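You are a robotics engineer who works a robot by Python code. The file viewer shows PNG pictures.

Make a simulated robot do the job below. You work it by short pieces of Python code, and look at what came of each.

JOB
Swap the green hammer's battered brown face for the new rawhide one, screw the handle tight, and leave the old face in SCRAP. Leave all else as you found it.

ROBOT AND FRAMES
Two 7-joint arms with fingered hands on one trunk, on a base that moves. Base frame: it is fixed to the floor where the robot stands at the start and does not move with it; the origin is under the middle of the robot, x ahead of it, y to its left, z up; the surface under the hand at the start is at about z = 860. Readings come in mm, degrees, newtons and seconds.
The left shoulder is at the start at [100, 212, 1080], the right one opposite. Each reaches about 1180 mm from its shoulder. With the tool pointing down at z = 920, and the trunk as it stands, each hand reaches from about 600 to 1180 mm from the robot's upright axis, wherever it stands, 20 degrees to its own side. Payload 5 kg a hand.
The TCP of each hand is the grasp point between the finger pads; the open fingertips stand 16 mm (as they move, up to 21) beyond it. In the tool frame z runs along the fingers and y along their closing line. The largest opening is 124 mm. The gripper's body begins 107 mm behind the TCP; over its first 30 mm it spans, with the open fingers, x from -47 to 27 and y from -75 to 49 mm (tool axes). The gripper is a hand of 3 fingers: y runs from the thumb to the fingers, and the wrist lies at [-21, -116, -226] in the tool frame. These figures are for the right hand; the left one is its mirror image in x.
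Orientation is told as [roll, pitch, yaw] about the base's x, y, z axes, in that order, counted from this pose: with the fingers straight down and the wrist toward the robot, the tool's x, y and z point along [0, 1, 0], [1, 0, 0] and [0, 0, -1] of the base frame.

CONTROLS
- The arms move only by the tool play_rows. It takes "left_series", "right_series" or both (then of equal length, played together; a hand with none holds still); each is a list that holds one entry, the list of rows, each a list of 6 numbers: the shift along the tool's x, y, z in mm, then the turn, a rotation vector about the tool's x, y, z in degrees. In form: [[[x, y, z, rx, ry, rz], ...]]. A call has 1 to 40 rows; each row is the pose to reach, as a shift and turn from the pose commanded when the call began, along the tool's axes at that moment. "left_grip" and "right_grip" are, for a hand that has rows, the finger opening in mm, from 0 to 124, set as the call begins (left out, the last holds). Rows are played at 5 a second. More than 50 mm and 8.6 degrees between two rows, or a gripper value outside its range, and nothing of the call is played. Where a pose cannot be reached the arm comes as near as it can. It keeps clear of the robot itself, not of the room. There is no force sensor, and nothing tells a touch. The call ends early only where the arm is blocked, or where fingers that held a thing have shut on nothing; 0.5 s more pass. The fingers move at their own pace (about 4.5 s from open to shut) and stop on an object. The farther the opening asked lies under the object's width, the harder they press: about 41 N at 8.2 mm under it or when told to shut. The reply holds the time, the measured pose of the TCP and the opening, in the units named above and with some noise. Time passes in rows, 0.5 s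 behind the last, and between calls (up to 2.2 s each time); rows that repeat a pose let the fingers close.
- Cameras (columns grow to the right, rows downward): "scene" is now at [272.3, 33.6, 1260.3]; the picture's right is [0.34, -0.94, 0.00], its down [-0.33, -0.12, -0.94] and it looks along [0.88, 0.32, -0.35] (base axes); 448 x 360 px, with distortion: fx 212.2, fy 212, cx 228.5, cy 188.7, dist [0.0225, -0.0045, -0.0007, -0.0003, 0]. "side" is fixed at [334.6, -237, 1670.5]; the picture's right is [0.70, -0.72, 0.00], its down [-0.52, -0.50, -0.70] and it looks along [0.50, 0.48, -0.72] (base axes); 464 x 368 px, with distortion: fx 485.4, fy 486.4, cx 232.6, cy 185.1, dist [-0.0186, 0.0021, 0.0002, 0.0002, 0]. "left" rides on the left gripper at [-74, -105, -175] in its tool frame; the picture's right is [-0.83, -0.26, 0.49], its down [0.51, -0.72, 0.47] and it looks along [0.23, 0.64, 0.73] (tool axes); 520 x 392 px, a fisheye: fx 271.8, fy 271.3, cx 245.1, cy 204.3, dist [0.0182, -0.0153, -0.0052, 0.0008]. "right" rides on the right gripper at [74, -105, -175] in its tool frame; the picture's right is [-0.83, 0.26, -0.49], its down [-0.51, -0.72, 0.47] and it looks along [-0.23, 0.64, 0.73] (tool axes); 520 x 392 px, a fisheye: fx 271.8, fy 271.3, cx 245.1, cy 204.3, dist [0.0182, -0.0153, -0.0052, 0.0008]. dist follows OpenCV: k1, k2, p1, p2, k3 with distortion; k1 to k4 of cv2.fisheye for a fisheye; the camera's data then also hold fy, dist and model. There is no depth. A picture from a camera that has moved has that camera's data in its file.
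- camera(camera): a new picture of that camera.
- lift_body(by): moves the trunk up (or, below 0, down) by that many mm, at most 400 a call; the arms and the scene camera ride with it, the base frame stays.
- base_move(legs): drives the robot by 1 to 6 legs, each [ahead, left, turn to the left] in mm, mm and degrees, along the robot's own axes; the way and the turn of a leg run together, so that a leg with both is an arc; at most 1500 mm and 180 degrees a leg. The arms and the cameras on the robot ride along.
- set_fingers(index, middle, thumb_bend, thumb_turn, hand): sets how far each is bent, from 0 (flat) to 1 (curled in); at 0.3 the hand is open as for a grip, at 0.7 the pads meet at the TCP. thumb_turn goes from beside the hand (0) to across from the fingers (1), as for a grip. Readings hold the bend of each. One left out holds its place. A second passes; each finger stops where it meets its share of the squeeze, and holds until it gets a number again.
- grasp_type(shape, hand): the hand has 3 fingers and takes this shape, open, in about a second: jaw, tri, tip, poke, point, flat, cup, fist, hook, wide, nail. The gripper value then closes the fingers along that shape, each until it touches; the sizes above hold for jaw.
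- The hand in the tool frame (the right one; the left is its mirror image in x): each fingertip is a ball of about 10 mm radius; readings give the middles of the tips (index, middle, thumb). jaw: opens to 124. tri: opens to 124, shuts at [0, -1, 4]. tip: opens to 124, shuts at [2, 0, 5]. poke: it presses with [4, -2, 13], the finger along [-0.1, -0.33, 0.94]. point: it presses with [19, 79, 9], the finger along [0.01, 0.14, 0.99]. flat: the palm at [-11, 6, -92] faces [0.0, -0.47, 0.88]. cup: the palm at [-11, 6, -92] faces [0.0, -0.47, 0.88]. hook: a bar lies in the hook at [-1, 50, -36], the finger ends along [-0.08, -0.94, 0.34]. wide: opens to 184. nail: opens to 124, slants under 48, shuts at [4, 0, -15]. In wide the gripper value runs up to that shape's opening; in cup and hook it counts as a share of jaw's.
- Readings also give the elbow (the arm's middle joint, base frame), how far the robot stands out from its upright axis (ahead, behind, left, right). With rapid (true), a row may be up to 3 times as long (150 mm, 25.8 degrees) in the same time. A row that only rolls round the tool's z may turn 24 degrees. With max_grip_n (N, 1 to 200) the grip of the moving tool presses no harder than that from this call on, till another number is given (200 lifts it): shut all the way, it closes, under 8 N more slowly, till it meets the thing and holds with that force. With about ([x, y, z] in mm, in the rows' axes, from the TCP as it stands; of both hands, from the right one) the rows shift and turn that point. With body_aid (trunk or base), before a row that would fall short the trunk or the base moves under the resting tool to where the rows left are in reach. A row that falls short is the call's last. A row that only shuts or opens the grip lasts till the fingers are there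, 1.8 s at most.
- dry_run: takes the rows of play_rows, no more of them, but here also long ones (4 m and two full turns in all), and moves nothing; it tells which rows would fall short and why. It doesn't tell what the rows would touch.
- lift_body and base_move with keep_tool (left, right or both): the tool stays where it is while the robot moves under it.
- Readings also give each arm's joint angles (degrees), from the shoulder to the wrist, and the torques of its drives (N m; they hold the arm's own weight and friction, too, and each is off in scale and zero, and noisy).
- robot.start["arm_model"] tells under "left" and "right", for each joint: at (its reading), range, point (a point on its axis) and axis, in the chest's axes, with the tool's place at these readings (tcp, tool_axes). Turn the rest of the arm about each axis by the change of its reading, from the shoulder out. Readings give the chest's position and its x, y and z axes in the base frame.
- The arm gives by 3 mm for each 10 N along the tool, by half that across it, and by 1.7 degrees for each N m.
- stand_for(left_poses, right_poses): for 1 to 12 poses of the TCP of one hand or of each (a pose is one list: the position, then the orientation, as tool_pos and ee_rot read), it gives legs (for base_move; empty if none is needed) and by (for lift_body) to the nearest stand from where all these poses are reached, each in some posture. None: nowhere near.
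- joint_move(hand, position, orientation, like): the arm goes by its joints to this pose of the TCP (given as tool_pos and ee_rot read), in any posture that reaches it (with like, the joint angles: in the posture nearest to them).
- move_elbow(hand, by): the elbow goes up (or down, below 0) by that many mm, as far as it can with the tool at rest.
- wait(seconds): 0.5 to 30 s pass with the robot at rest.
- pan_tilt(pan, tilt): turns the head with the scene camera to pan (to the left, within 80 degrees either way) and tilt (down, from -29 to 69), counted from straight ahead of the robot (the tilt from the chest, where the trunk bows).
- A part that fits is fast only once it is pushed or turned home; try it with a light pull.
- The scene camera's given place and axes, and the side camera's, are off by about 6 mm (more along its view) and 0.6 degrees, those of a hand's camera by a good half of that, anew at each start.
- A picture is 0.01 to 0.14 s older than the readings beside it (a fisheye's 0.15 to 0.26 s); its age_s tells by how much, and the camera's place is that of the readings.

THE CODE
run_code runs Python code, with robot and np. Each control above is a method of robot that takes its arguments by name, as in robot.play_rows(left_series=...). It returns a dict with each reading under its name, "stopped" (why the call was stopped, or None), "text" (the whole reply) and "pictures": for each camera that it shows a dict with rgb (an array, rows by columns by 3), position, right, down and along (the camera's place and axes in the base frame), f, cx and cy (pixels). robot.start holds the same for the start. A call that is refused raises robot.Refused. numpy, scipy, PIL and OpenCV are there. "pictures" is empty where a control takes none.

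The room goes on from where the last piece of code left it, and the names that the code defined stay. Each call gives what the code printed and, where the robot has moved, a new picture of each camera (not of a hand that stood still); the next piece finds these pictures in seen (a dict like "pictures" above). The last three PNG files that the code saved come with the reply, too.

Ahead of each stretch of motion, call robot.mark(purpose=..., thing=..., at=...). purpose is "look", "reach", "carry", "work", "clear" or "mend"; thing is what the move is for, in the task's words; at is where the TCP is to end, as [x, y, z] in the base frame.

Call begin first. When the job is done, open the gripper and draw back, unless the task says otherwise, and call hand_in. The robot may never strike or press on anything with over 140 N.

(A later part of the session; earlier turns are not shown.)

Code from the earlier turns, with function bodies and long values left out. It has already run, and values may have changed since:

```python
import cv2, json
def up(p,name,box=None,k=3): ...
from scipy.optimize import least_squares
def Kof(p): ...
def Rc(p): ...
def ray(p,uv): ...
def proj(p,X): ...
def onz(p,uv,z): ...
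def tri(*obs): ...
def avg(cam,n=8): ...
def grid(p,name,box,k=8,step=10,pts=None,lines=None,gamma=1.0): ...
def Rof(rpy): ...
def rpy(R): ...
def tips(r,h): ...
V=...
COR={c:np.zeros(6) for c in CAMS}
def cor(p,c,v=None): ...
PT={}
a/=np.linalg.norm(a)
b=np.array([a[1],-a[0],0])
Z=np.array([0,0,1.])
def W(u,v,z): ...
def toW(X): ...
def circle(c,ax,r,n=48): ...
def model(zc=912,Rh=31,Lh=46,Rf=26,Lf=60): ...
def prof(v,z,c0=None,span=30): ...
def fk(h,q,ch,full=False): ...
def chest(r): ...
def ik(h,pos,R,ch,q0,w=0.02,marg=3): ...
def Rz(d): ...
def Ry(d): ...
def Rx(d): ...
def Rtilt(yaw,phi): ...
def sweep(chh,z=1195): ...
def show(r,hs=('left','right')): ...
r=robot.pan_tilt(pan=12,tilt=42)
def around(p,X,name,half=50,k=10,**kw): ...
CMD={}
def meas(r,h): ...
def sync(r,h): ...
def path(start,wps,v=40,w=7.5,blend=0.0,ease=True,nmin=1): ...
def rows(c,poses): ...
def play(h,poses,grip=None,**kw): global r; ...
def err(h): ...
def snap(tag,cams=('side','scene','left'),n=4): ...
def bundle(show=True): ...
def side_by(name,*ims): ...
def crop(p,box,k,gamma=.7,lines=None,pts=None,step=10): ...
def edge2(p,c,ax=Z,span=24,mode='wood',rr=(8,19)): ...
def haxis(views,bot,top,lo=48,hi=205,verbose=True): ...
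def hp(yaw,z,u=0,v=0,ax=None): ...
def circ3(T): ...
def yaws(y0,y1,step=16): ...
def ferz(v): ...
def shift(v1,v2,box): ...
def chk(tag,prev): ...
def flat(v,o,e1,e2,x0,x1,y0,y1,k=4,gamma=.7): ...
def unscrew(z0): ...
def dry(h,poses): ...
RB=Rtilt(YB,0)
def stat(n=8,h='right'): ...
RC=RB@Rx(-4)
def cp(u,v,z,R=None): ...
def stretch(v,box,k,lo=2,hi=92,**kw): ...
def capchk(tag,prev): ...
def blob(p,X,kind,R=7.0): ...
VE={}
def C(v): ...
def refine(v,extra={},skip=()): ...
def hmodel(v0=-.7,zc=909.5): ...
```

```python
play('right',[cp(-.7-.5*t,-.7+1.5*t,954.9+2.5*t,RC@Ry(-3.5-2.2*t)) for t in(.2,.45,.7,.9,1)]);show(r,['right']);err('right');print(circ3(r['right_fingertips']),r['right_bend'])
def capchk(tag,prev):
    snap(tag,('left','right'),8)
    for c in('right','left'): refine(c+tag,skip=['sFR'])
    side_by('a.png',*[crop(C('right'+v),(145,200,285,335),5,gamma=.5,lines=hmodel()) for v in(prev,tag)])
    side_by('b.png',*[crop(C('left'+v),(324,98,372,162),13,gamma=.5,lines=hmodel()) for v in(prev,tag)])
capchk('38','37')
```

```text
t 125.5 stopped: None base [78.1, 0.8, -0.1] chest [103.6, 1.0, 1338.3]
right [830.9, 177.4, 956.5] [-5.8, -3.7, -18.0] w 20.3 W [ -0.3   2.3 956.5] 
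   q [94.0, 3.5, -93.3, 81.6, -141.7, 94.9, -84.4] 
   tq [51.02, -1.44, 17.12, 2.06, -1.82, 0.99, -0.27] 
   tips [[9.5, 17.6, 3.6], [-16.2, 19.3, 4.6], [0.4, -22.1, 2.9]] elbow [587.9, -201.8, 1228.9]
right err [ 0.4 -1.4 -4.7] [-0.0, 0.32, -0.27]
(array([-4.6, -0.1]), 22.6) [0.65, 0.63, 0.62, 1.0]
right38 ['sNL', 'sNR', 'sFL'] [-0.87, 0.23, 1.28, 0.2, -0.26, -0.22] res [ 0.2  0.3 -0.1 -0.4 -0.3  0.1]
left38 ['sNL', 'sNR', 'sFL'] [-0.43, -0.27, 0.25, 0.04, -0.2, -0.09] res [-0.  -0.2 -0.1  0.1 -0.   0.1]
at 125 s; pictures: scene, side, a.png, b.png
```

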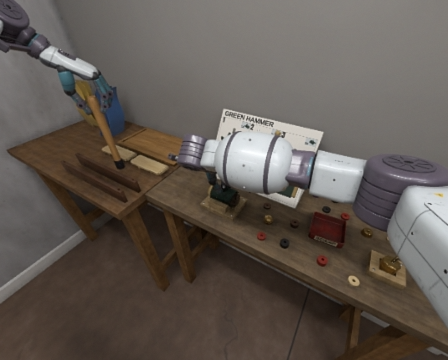

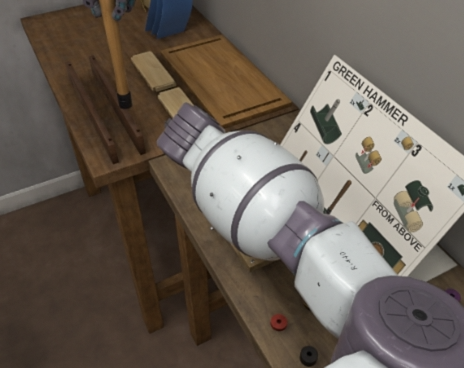

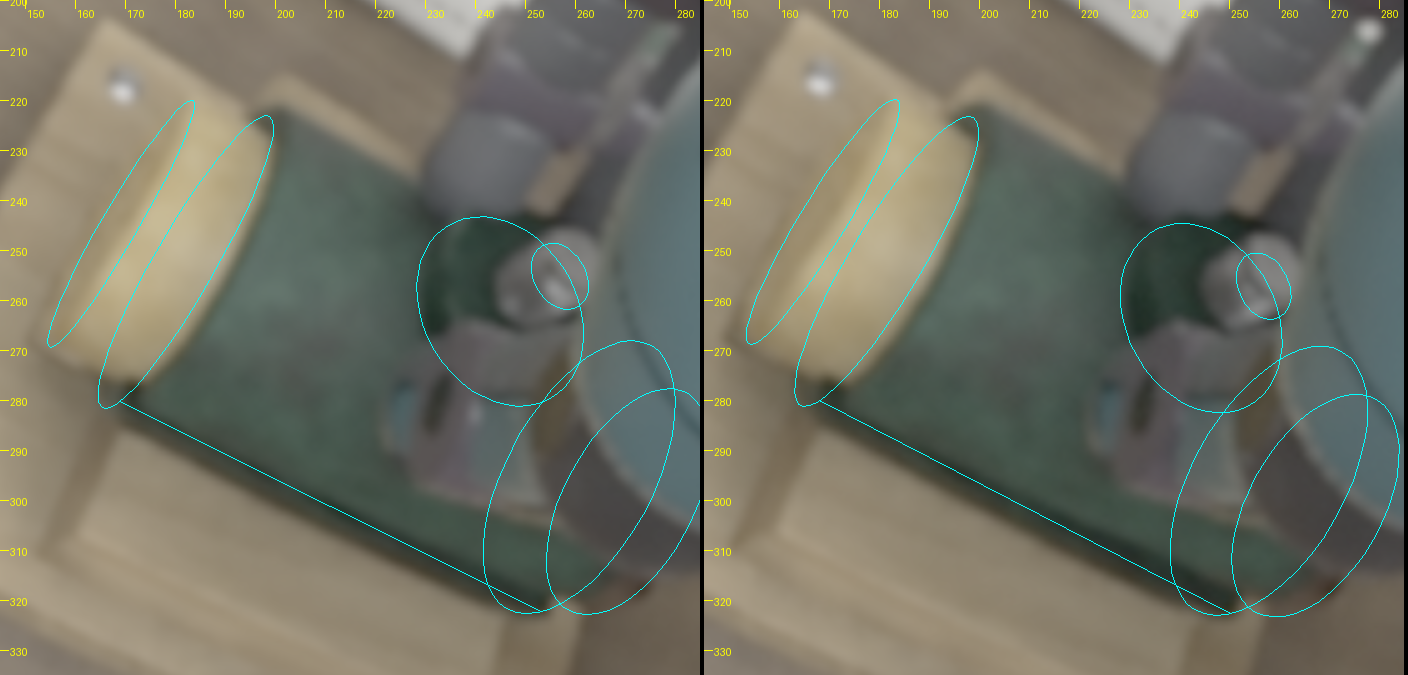

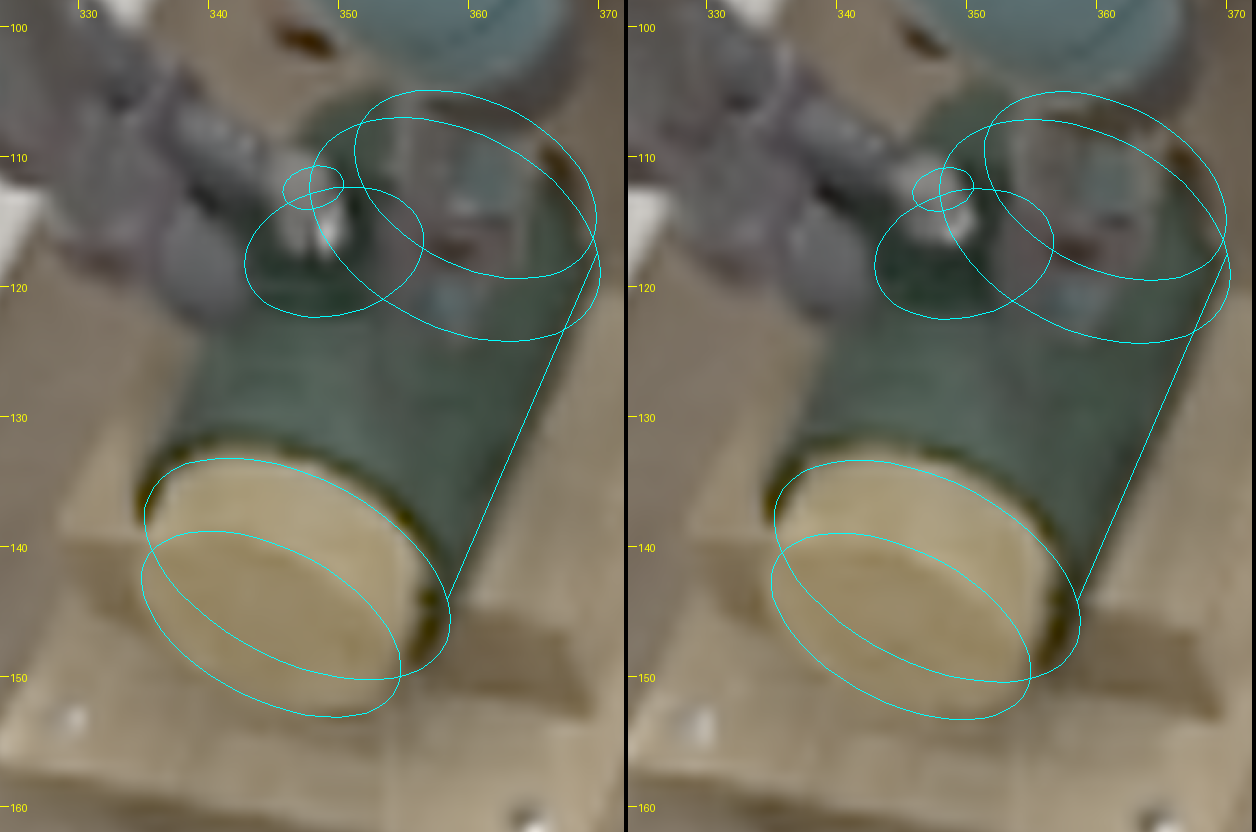

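```python
ST=np.array([-1.2,.8,957.4,0,-5.7,0.])  # u,v,z, roll about tool x, tilt about tool y, yaw
def cs(s): return cp(s[0],s[1],s[2],Rz(s[5])@RC@Ry(s[4])@Rx(s[3]))
def nudge(d,ts=(.25,.6,.9,1)):
    global ST
    d=np.array(d,float);play('right',[cs(ST+d*t) for t in ts]);ST=ST+d;print(ST);show(r,['right']);err('right')
nudge([-2,-.5,0,0,0,-1.2]);capchk('39','38')
```

```text
[ -3.2   0.3 957.4   0.   -5.7  -1.2]
t 126.4 stopped: None base [78.1, 0.8, -0.1] chest [103.7, 0.9, 1338.3]
right [831.5, 177.8, 957.7] [-5.6, -4.0, -18.8] w 20.5 W [  0.1   2.9 957.7] 
   q [94.0, 3.3, -93.2, 81.7, -141.8, 95.5, -83.4] 
   tq [49.24, -3.24, 16.89, 2.47, -1.32, 0.93, -0.3] 
   tips [[9.8, 16.7, 4.2], [-14.9, 20.4, 4.5], [0.0, -22.3, 2.8]] elbow [589.0, -204.7, 1227.7]
right err [ 3.  -1.1 -3.5] [0.09, -0.03, 0.15]
right39 ['sNL', 'sNR', 'sFL'] [-0.73, 0.28, 0.86, 0.07, -0.16, -0.12] res [ 0.   0.1 -0.  -0.3 -0.1  0.1]
left39 ['sNL', 'sNR', 'sFL'] [-0.46, -0.21, 0.21, 0.02, -0.21, -0.07] res [-0.  -0.3 -0.   0.1 -0.1  0.1]
at 127 s; pictures: scene, side, a.png, b.png
```

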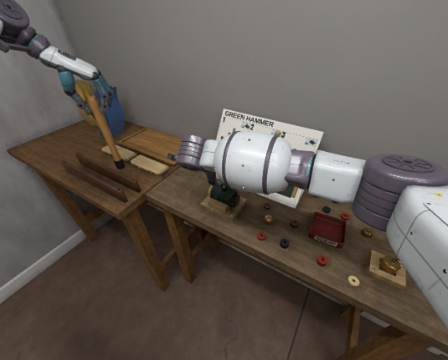

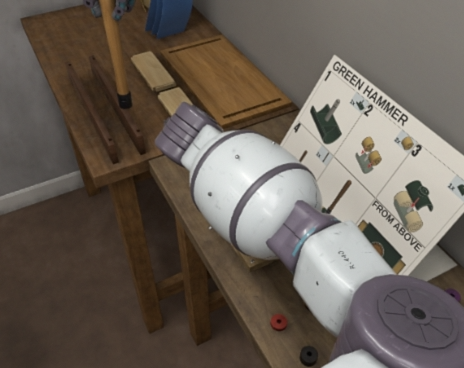

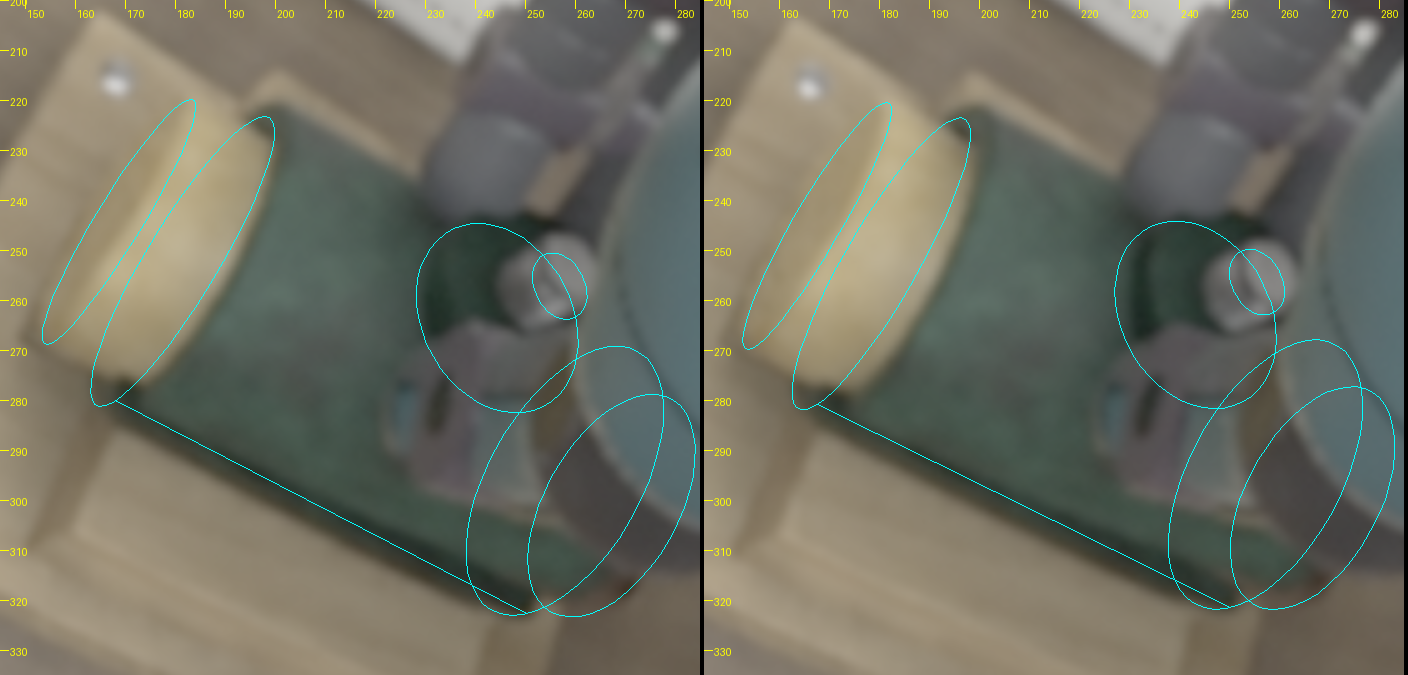

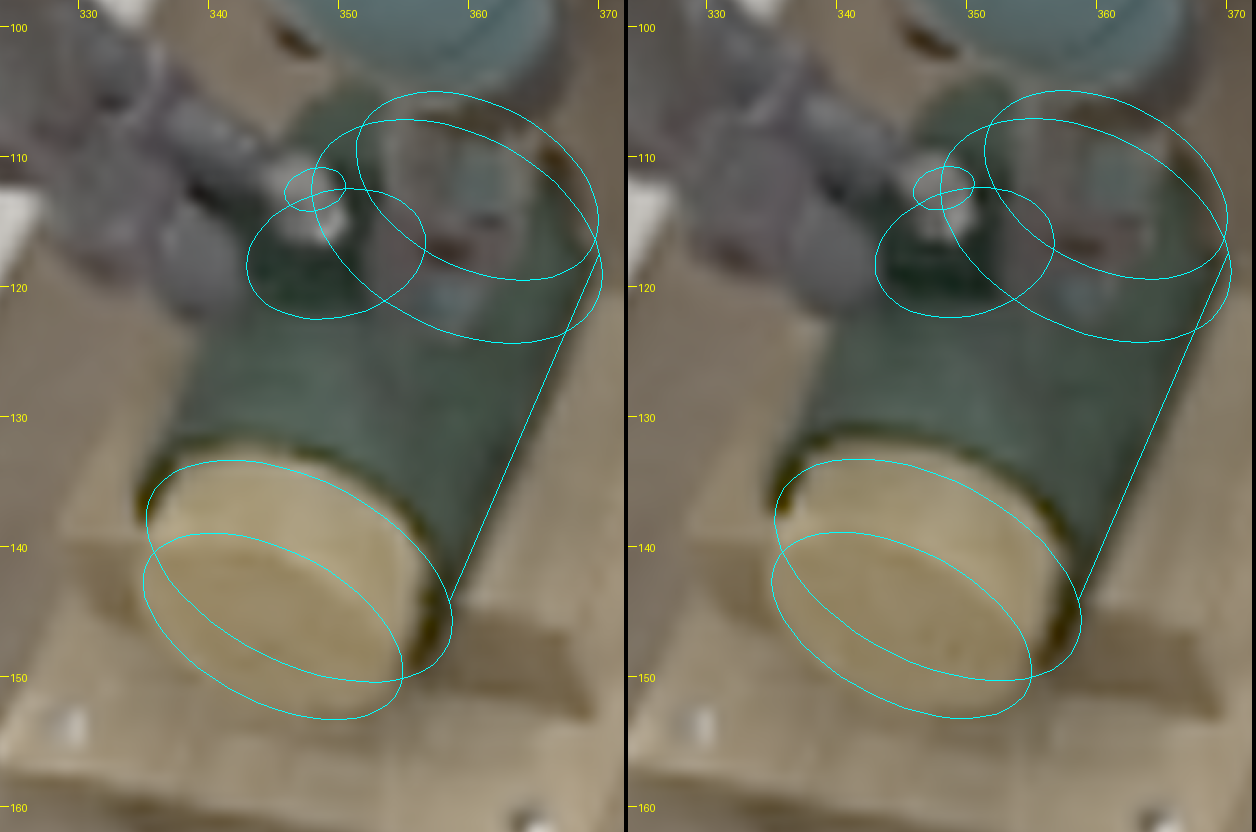

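```python
n=10
play('right',[cs(ST+[0,0,7*(i+1)/n,0,0,2.0*np.sin(2*np.pi*(i+1)/n)]) for i in range(n)]);ST=ST+[0,0,7,0,0,0];show(r,['right']);err('right')
capchk('40','39')
```

```text
t 129.1 stopped: None base [78.1, 0.8, -0.1] chest [103.4, 0.1, 1339.3]
right [829.8, 178.3, 964.5] [-5.6, -4.0, -19.1] w 20.6 W [ -1.7   2.8 964.5] 
   q [96.2, 3.1, -95.6, 81.7, -138.9, 94.4, -81.8] 
   tq [51.3, -0.35, 17.05, 1.01, -1.81, 1.35, -0.19] 
   tips [[9.8, 16.7, 4.2], [-14.9, 20.4, 4.5], [0.0, -22.3, 2.8]] elbow [592.2, -203.7, 1249.7]
right err [ 1.3 -0.6 -3.7] [0.09, -0.03, -0.15]
right40 ['sNL', 'sNR', 'sFL'] [-1.01, 0.04, 0.6, -0.1, -0.09, 0.16] res [-0.  -0.3 -0.1  0.1  0.   0.3]
left40 ['sNL', 'sNR', 'sFL'] [-0.45, -0.22, 0.23, 0.01, -0.21, -0.1] res [ 0.  -0.3 -0.1  0.1 -0.1  0.2]
at 129 s; pictures: scene, right, side, a.png, b.png
```

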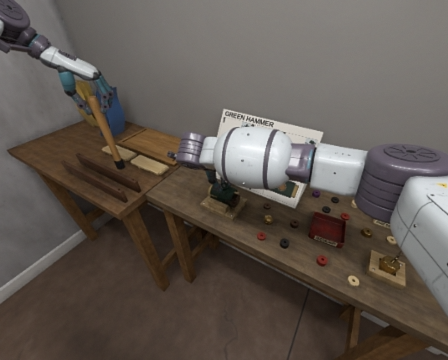

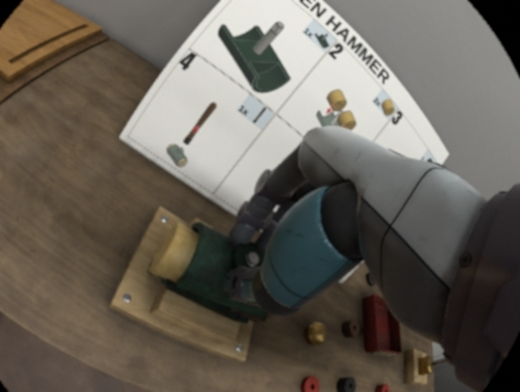

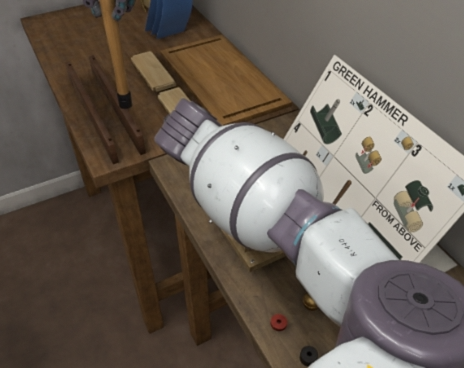

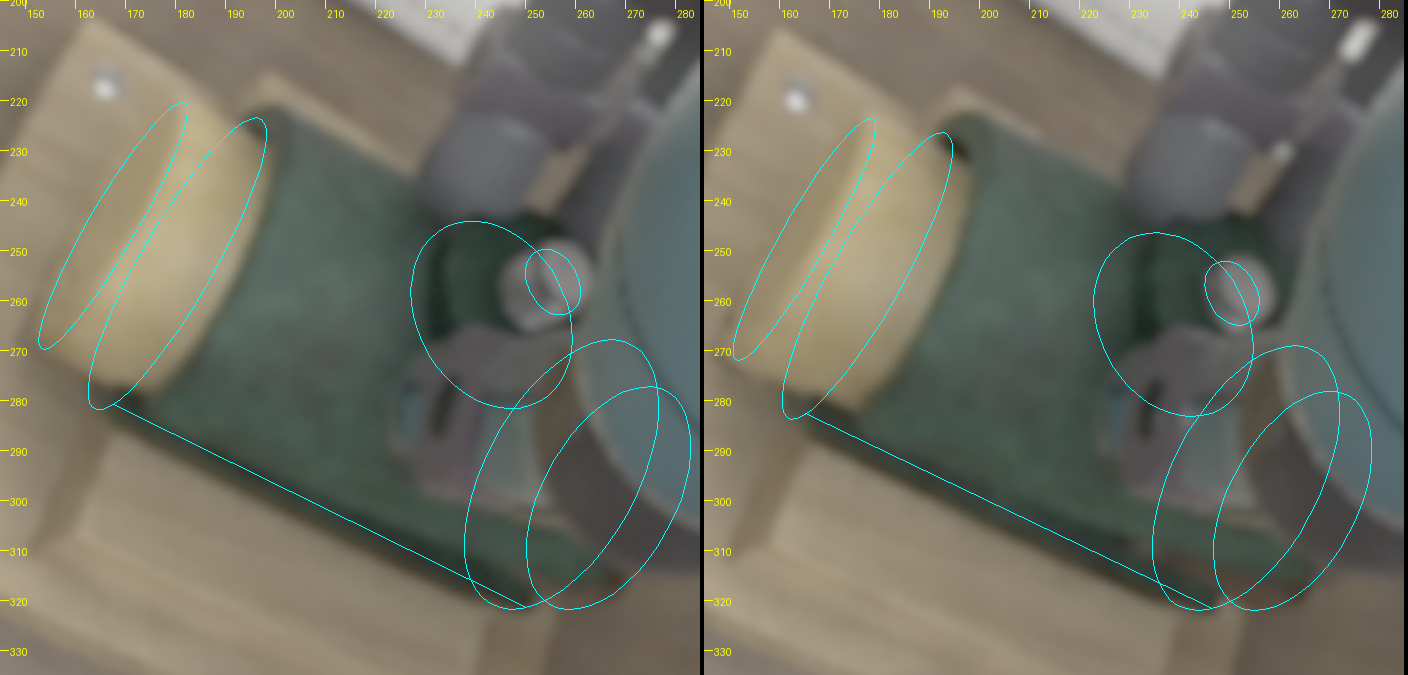

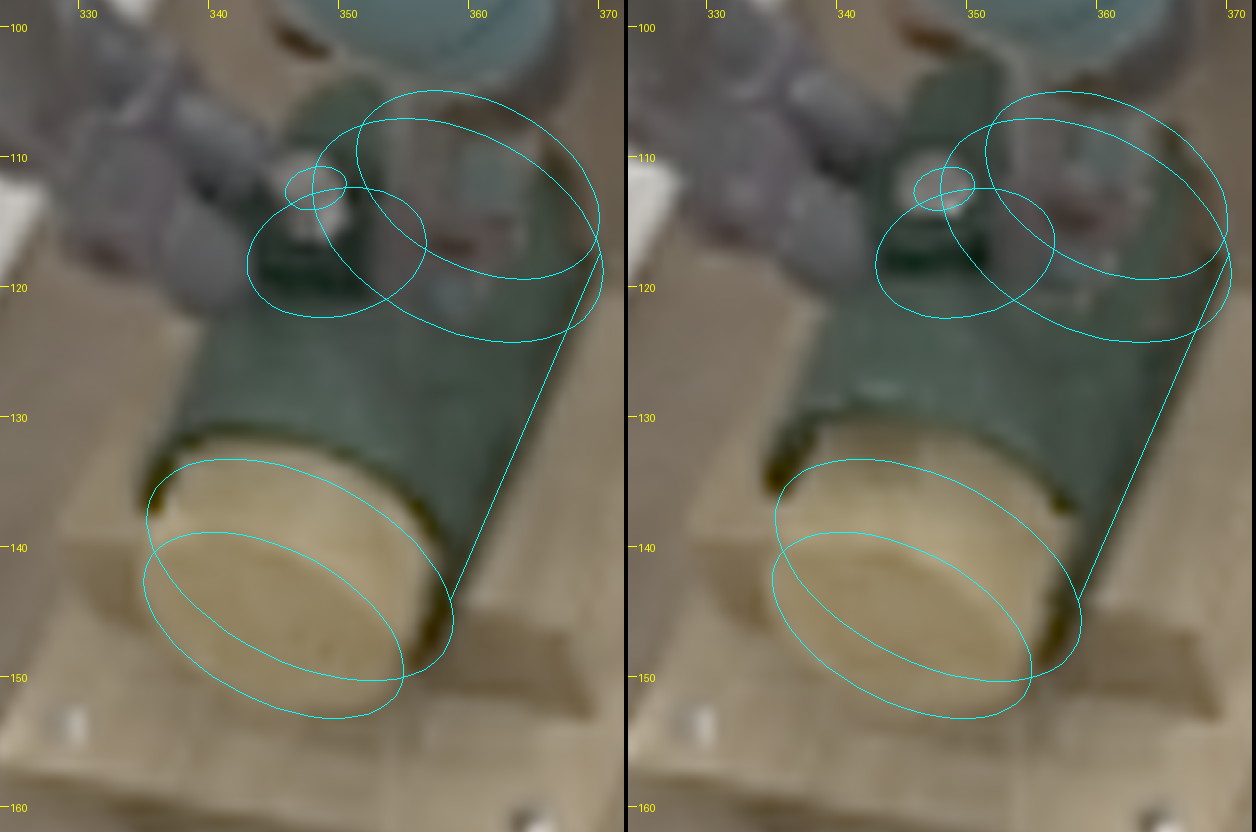

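```python
robot.mark(purpose='carry',thing="upper half of the hammer's head",at=cp(-15,145,897)[0].tolist())
n=10
play('right',[cs(ST+[0,0,20*(i+1)/n,0,0,1.8*np.sin(2*np.pi*(i+1)/n)]) for i in range(n)]);ST=ST+[0,0,20,0,0,0];show(r,['right']);err('right')
capchk('41','40');print('cap in hand',shift('right40','right41',(205,236,240,300)))
```

```text
t 131.5 stopped: None base [78.1, 0.8, -0.1] chest [103.2, -0.3, 1339.4]
right [830.7, 178.8, 985.3] [-5.7, -3.8, -18.9] w 20.2 W [ -1.    3.6 985.3] 
   q [97.7, 3.3, -94.8, 82.5, -137.5, 95.3, -82.5] 
   tq [50.11, -2.67, 18.1, 0.15, -1.93, 0.46, -0.11] 
   tips [[9.8, 16.7, 4.2], [-14.9, 20.4, 4.5], [1.1, -21.8, 2.7]] elbow [596.5, -205.5, 1257.7]
right err [ 2.2 -0.1 -2.9] [0.06, 0.19, 0.04]
right41 ['sNL', 'sNR', 'sFL'] [-2.12, -0.49, 0.99, -0.16, -0.14, 0.57] res [-0.  -0.7 -0.4  0.3  0.2  0.4]
left41 ['sNL', 'sNR', 'sFL'] [-0.23, -0.02, 0.24, -0.06, -0.14, -0.02] res [ 0.1 -0.2 -0.1  0.2 -0.   0.1]
cap in hand (-0.71, -0.76, 0.985)
at 131 s; pictures: scene, right, side, a.png, b.png
```

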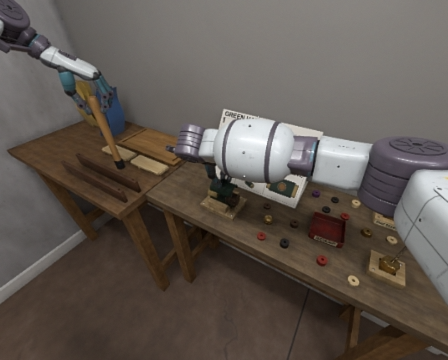

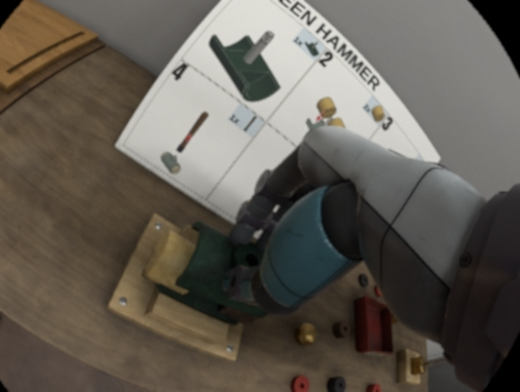

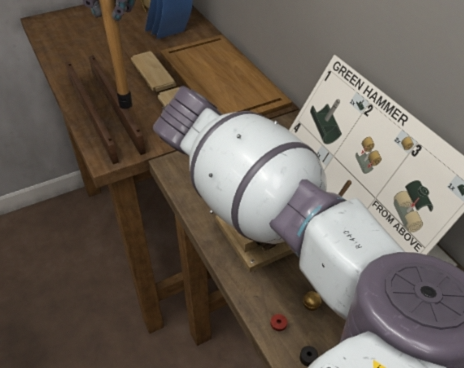

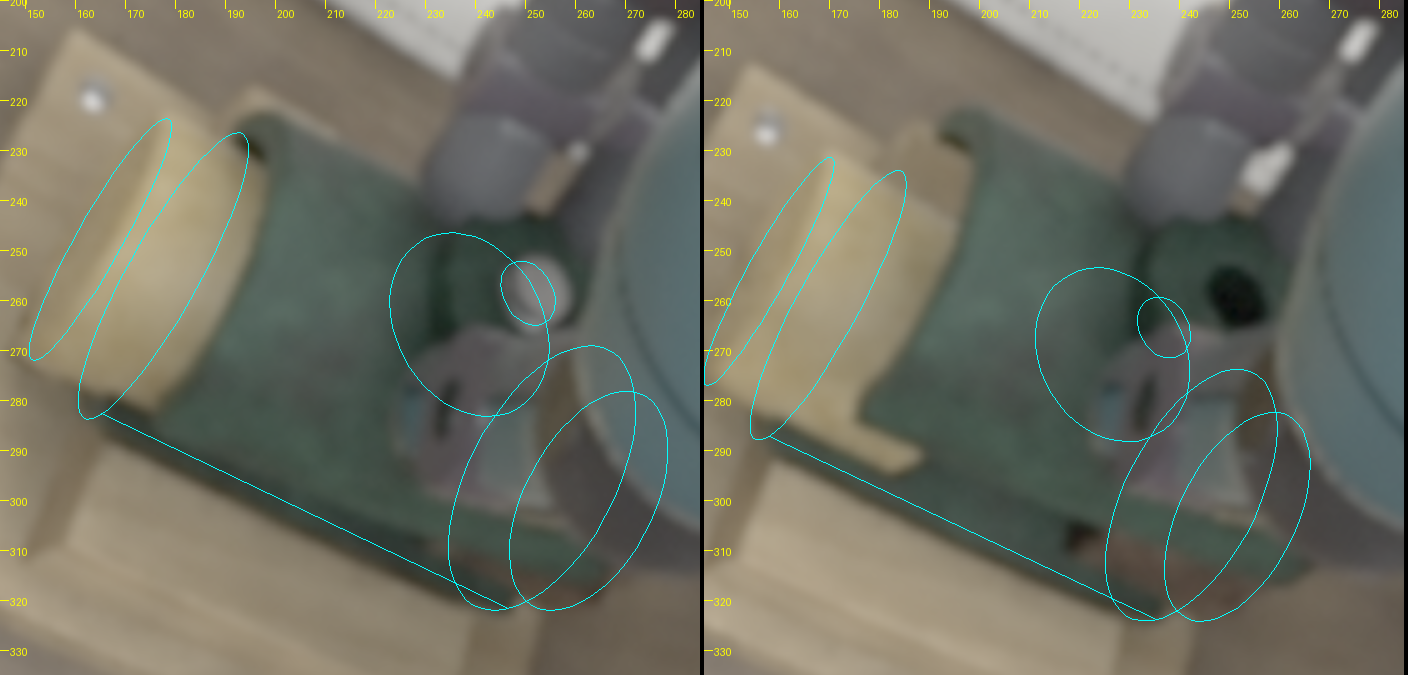

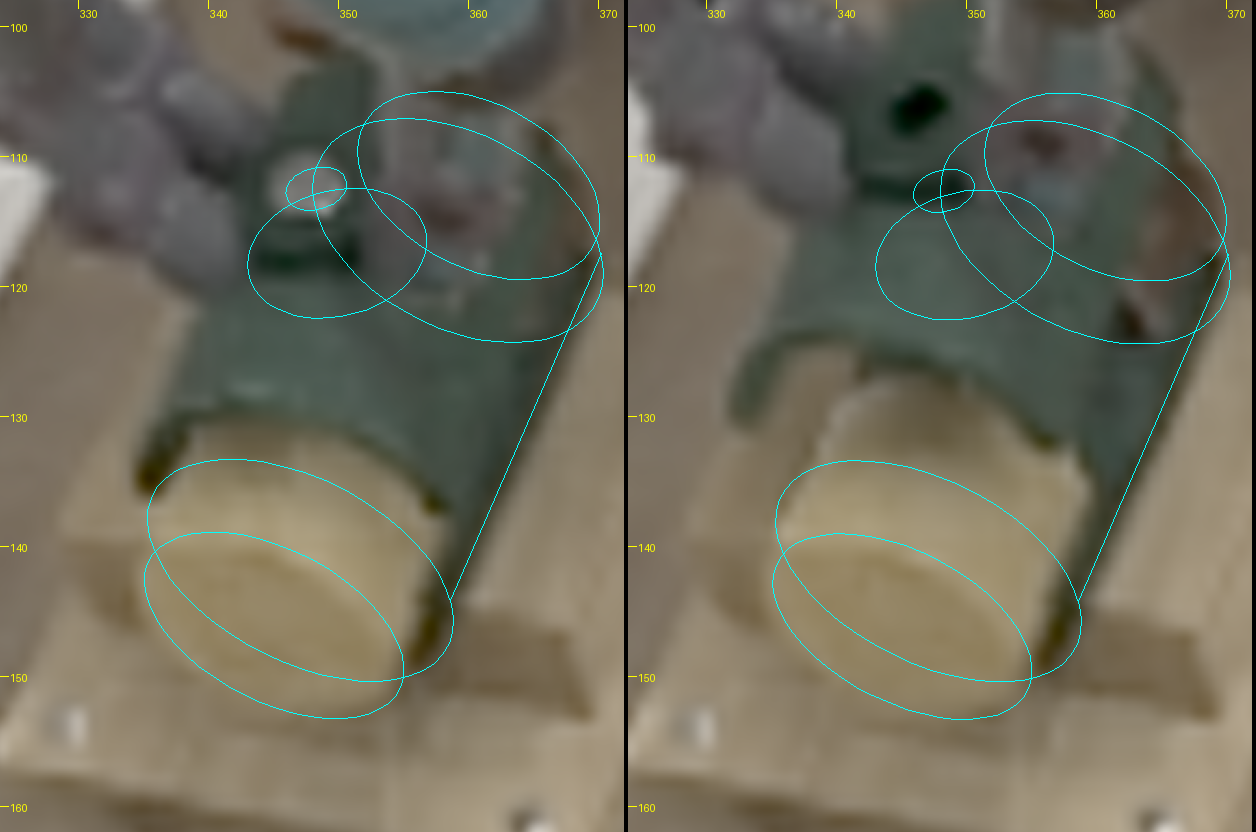

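```python
play('right',[cs(ST+[0,0,d,0,0,0]) for d in(2,6,11,17,23,28,31)]);ST=ST+[0,0,31,0,0,0];show(r,['right']);err('right')
snap('42',('left','right','scene'),8)
for c in('right','left'): refine(c+'42',skip=['sFR'])
def capmodel(c,R=np.eye(3),Rh=29.7,Lh=44):
    # c: middle of the flat underside; R: turn in base axes
    A_,B_,Z_=R@a,R@b,R@Z;t=np.linspace(0,np.pi,25)[:,None]
    L=[c+s*Lh*A_+rr*(np.cos(t)*B_+np.sin(t)*Z_) for s in(1,-1) for rr in(Rh,25.3)]
    L+=[[c+s*Rh*B_+Lh*A_,c+s*Rh*B_-Lh*A_] for s in(1,-1)]+[circle(c+37.8*Z_,Z_,16.5),circle(c+37.8*Z_,Z_,7)]
    return L
LC=capmodel(W(0,-.7,976.5))
side_by('a.png',crop(C('right42'),(130,205,280,340),8,gamma=.5,lines=LC))
side_by('b.png',crop(C('left42'),(322,82,374,160),13,gamma=.5,lines=LC),crop(C('scene42'),(198,160,248,220),13,gamma=.5,lines=LC));print('cap in hand',shift('right41','right42',(205,236,240,290)))
```

```text
t 133.3 stopped: None base [78.1, 0.8, -0.1] chest [103.3, -0.3, 1339.3]
right [829.9, 177.5, 1020.0] [-5.7, -3.7, -18.9] w 21.0 W [  -1.3    2.1 1020. ] 
   q [99.8, 3.6, -93.5, 83.6, -135.6, 97.0, -83.3] 
   tq [51.27, -2.46, 18.14, 0.14, -2.08, 0.24, -0.01] 
   tips [[8.2, 15.4, 4.4], [-14.3, 20.5, 3.3], [2.4, -23.1, 2.5]] elbow [597.8, -207.8, 1276.3]
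right err [ 1.4 -1.4  0.8] [0.1, 0.28, 0.04]
right42 ['sNL', 'sNR', 'sFL'] [-1.32, 0.11, 0.46, 0.04, -0.26, -0.04] res [-0.1 -0.  -0.  -0.3 -0.1  0.3]
left42 ['sNL', 'sNR', 'sFL'] [-0.25, -0.06, 0.2, -0.03, -0.13, -0.03] res [-0.  -0.3 -0.   0.1 -0.   0.1]
cap in hand (-0.88, 0.69, 0.93)
at 133 s; pictures: scene, right, side, a.png, b.png
```

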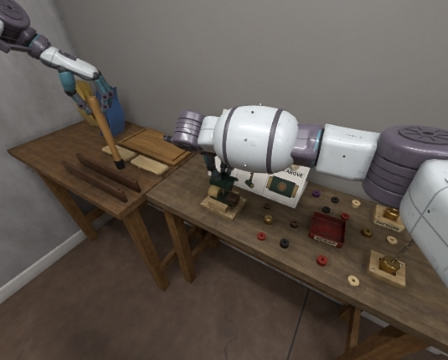

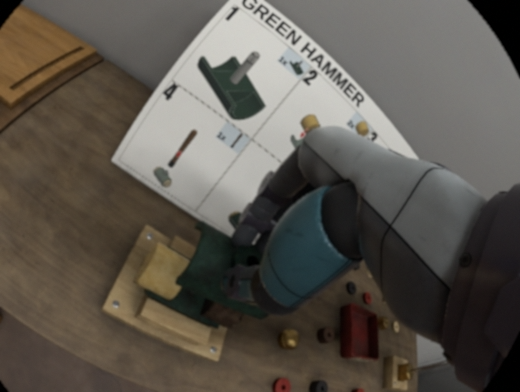

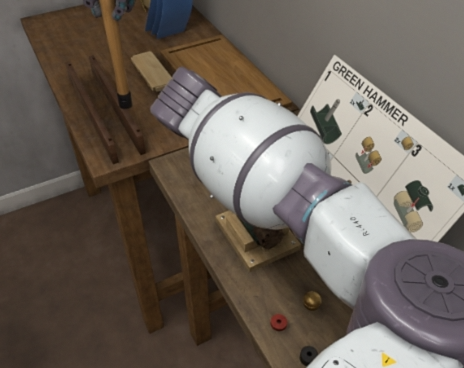

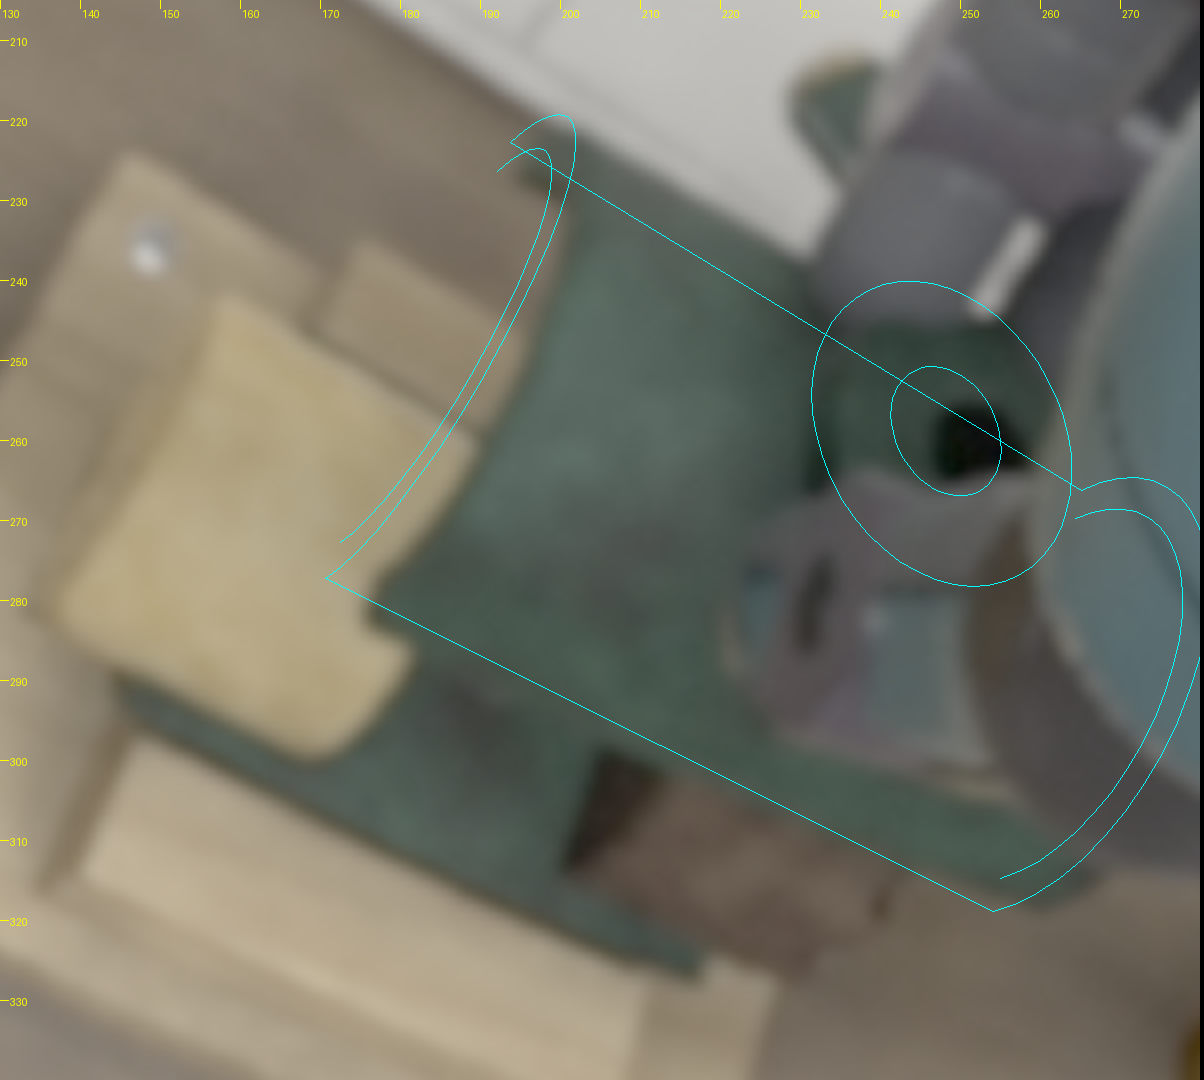

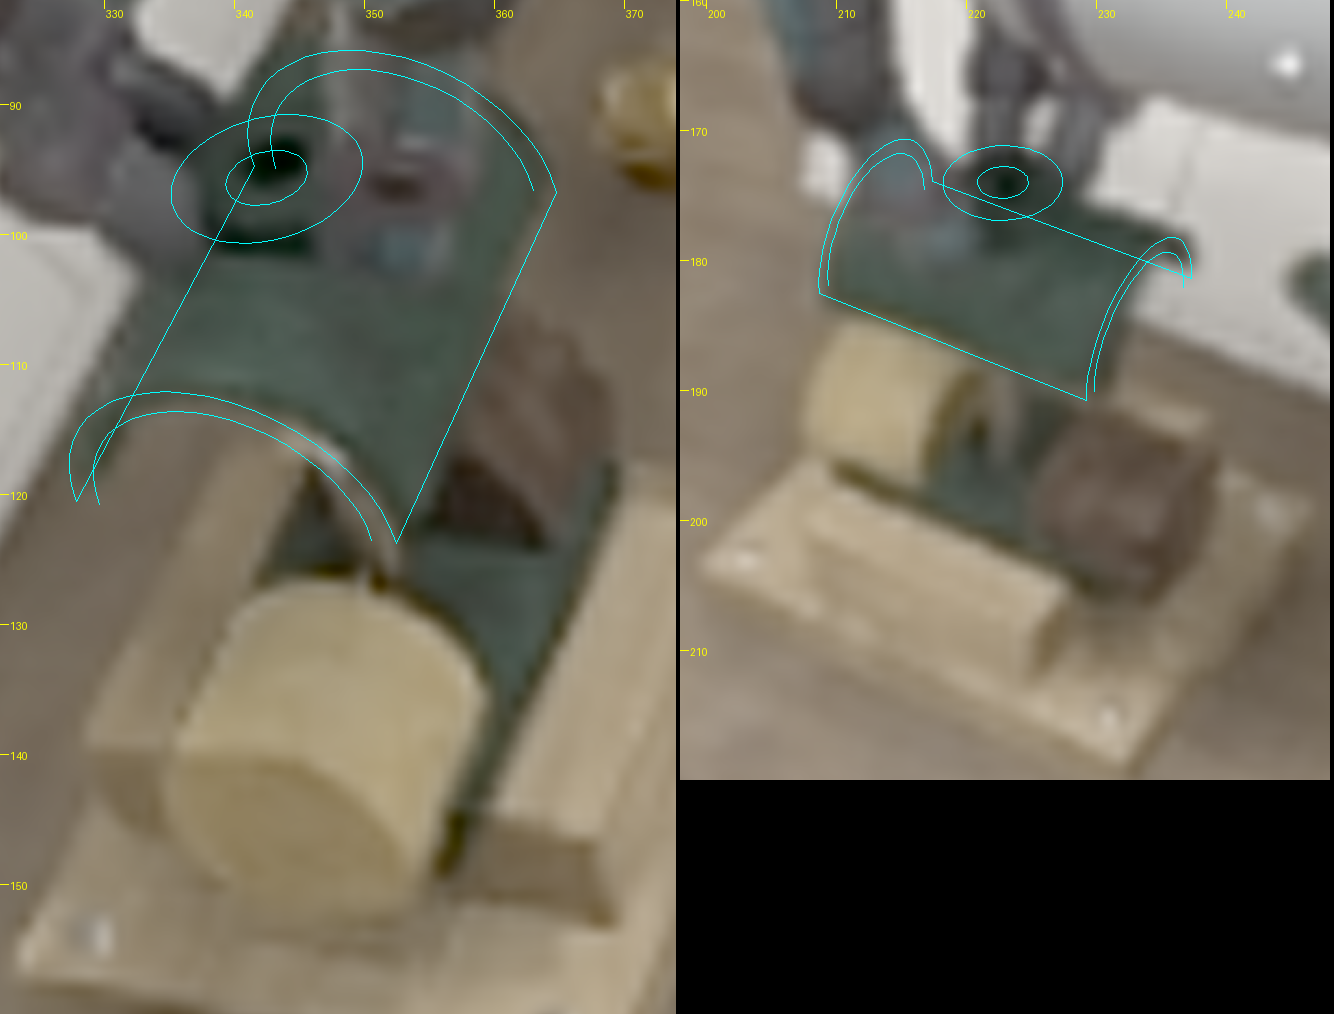

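```python
ST42=ST.copy();r42=r
SD=np.array([-15,148,904,0,ST[4],ST[5]])
Pc=path(CMD['right'],[cs([-8,75,1019,0,ST[4],ST[5]]),cs([-15,148,990,0,ST[4],ST[5]]),cs(SD)+(22,),cs(SD-[0,0,7.5,0,0,0])+(4,)],v=30,blend=.8)
if dry('right',Pc):
    play('right',Pc);ST=SD-[0,0,7.5,0,0,0];show(r,['right']);err('right')
snap('43',('left','right','scene','side'),6);refine('left43',skip=['sFR'])
LC=capmodel(W(-13,144,860))
side_by('a.png',crop(C('right43'),(150,205,290,340),7,gamma=.5,lines=LC))
around(C('left43'),W(-13,144,880),'b.png',40,12,lines=LC,gamma=.6)
```

```text
every row is in reach
right fingertips at the last pose, as now bent (base frame): [[882.0, 324.0, 896.0], [878.0, 301.0, 898.0], [842.0, 330.0, 895.0]]
t 136.7 stopped: None base [78.1, 0.8, -0.1] chest [104.1, -0.3, 1338.6]
right [862.8, 321.8, 899.2] [-6.1, -3.9, -19.0] w 20.4 W [-14.  149.6 899.2] 
   q [92.0, -19.5, -99.4, 46.5, -138.6, 83.3, -87.7] 
   tq [49.2, -8.52, 11.0, -0.08, -2.03, 0.03, -0.03] 
   tips [[7.9, 15.7, 3.6], [-13.8, 20.3, 5.7], [0.3, -23.2, 3.5]] elbow [542.4, -20.7, 1219.8]
right err [ 0.6 -1.4 -1.1] [-0.34, 0.22, -0.09]
left43 no marks
at 137 s; pictures: scene, right, side, a.png, b.png
```

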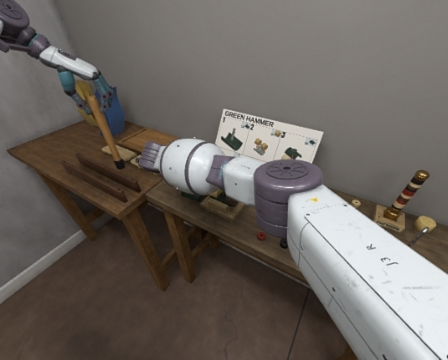

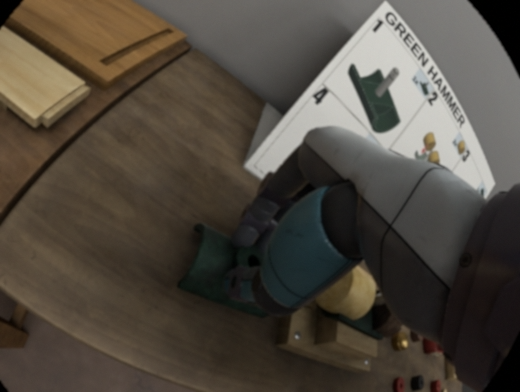

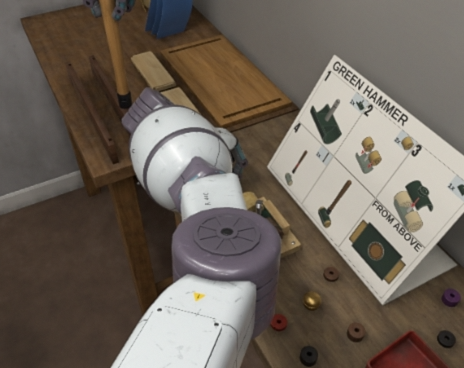

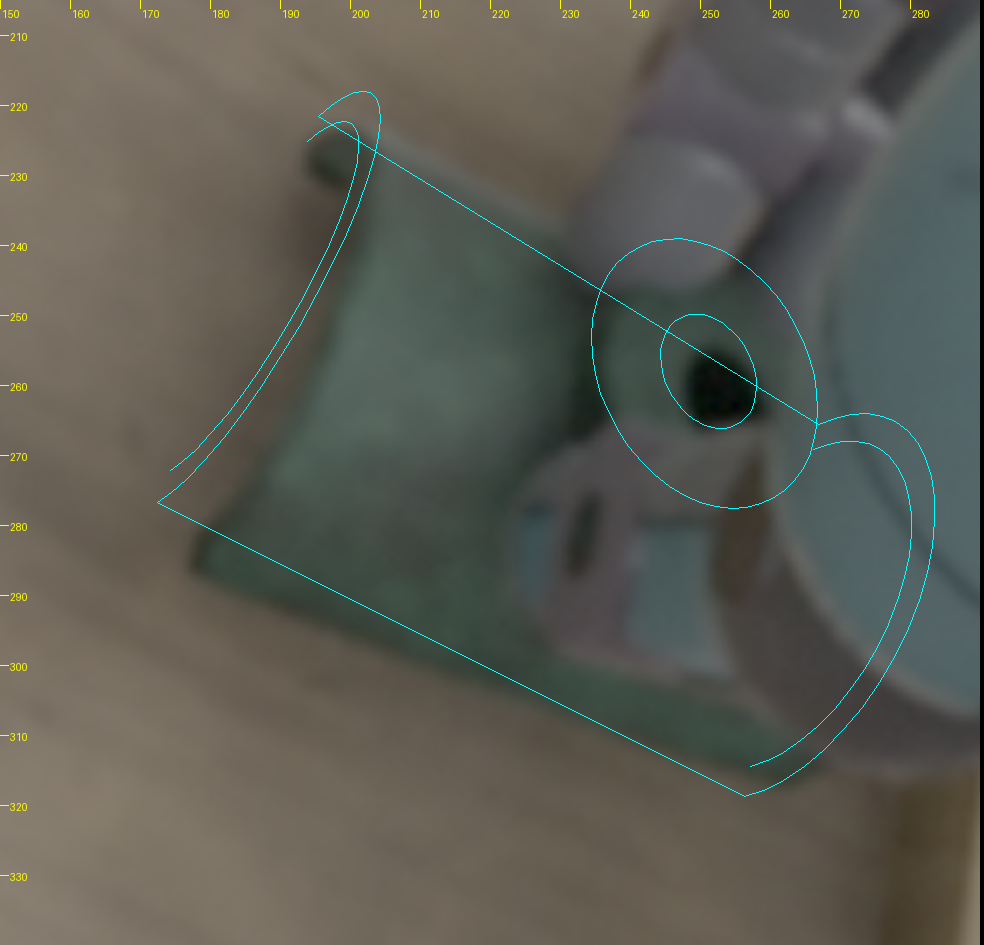

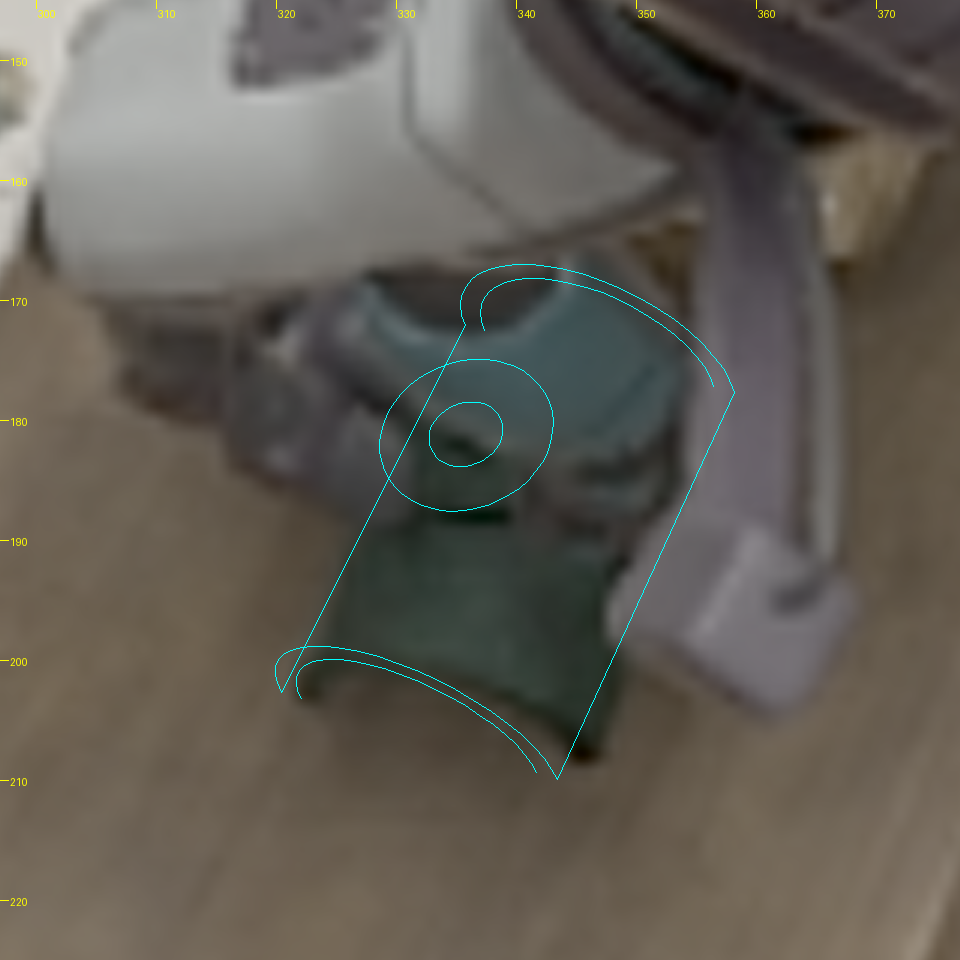

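```python
nudge([0,0,-2.5,0,0,0],ts=(.6,1))
robot.mark(purpose='clear',thing="upper half of the hammer's head",at=cs(ST+[0,0,60,0,0,0])[0].tolist())
play('right',[CMD['right']],grip=46);show(r,['right']);err('right')
snap('44',('left','right'),6);r44=r
OG=W(0.3,-34,923.5)
P3=path(CMD['right'],[cs(ST+[0,0,50,0,0,0])+(22,),(W(-8,95,1012),RB),(W(0.3,-36,1005),RB),(W(0.3,-36,975),RB,15)],v=35,blend=.8)
if dry('right',P3):
    robot.mark(purpose='reach',thing="battered brown face",at=OG.tolist())
    play('right',P3,grip=70);show(r,['right']);err('right')
snap('45',('left','right','scene','side'),6)
for c in('right','left'): refine(c+'45',skip=['sFR'])
LF2=[circle(W(0,v,909.5),a,25) for v in(-20,-57.7,19,56.3)]+[[W(s*29.7,43.3,909.5),W(s*29.7,-44.7,909.5)] for s in(1,-1)]+[circle(W(0,-.7,963),Z,5.5),circle(W(0,-.7,909.5),Z,7)]
around(C('right45'),W(0,-10,915),'a.png',80,7,lines=LF2,gamma=.55)
grid(C('left45'),'b.png',(305,80,395,225),8,lines=LF2,gamma=.6)
```

```text
[-15.  148.  894.    0.   -5.7  -1.2]
t 137.6 stopped: None base [78.1, 0.8, -0.1] chest [103.6, -0.3, 1338.9]
right [864.5, 321.2, 896.7] [-6.1, -3.7, -18.9] w 20.8 W [-12.2 149.5 896.7] 
   q [91.0, -19.5, -97.6, 46.2, -140.5, 83.7, -88.6] 
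   tq [46.82, -7.63, 9.62, 0.87, -1.54, 0.32, -0.05] 
   tips [[7.9, 15.7, 3.6], [-14.5, 20.4, 5.1], [0.3, -23.2, 3.5]] elbow [543.5, -18.8, 1212.9]
right err [ 2.3 -2.  -1.1] [-0.28, 0.41, 0.01]
t 139.1 stopped: None base [78.1, 0.8, -0.1] chest [102.7, 0.1, 1340.1]
right [862.8, 322.2, 896.0] [-6.1, -4.0, -19.0] w 47.1 W [-14.1 149.9 896. ] 
   q [90.9, -19.6, -97.8, 45.9, -140.6, 83.6, -88.6] 
   tq [46.14, -7.97, 9.88, 0.51, -1.29, -0.02, -0.04] 
   tips [[7.8, 32.5, 5.0], [-15.7, 33.4, 5.1], [0.2, -34.2, 2.8]] elbow [541.3, -16.0, 1212.0]
right err [ 0.6 -1.  -1.8] [-0.38, 0.13, -0.09]
every row is in reach
right fingertips at the last pose, as now bent (base frame): [[855.0, 137.0, 970.0], [847.0, 114.0, 970.0], [788.0, 150.0, 972.0]]
t 142.3 stopped: None base [78.1, 0.8, -0.1] chest [102.5, 0.0, 1340.2]
right [820.9, 139.2, 976.4] [-0.3, 0.2, -17.8] w 67.5 W [  1.8 -37.1 976.4] 
   q [96.0, 11.3, -92.8, 90.1, -136.8, 90.7, -81.5] 
   tq [46.06, -1.6, 16.07, 1.21, -1.25, -0.14, -0.09] 
   tips [[9.2, 43.9, 5.0], [-15.7, 43.8, 5.0], [-0.5, -46.1, 4.5]] elbow [587.2, -272.4, 1243.6]
right err [ 1.1 -1.5  1.4] [-0.22, 0.28, -0.06]
right45 ['sNL', 'sNR', 'sFL'] [-0.55, 0.06, 0.5, 0.07, -0.15, -0.23] res [-0.   0.   0.1 -0.3 -0.2  0.2]
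left45 ['sNL', 'sNR', 'sFL'] [-0.23, -0.25, 0.34, 0.04, -0.16, -0.01] res [-0.1 -0.1 -0.2  0.3  0.2 -0.2]
at 142 s; pictures: scene, right, side, a.png, b.png
```

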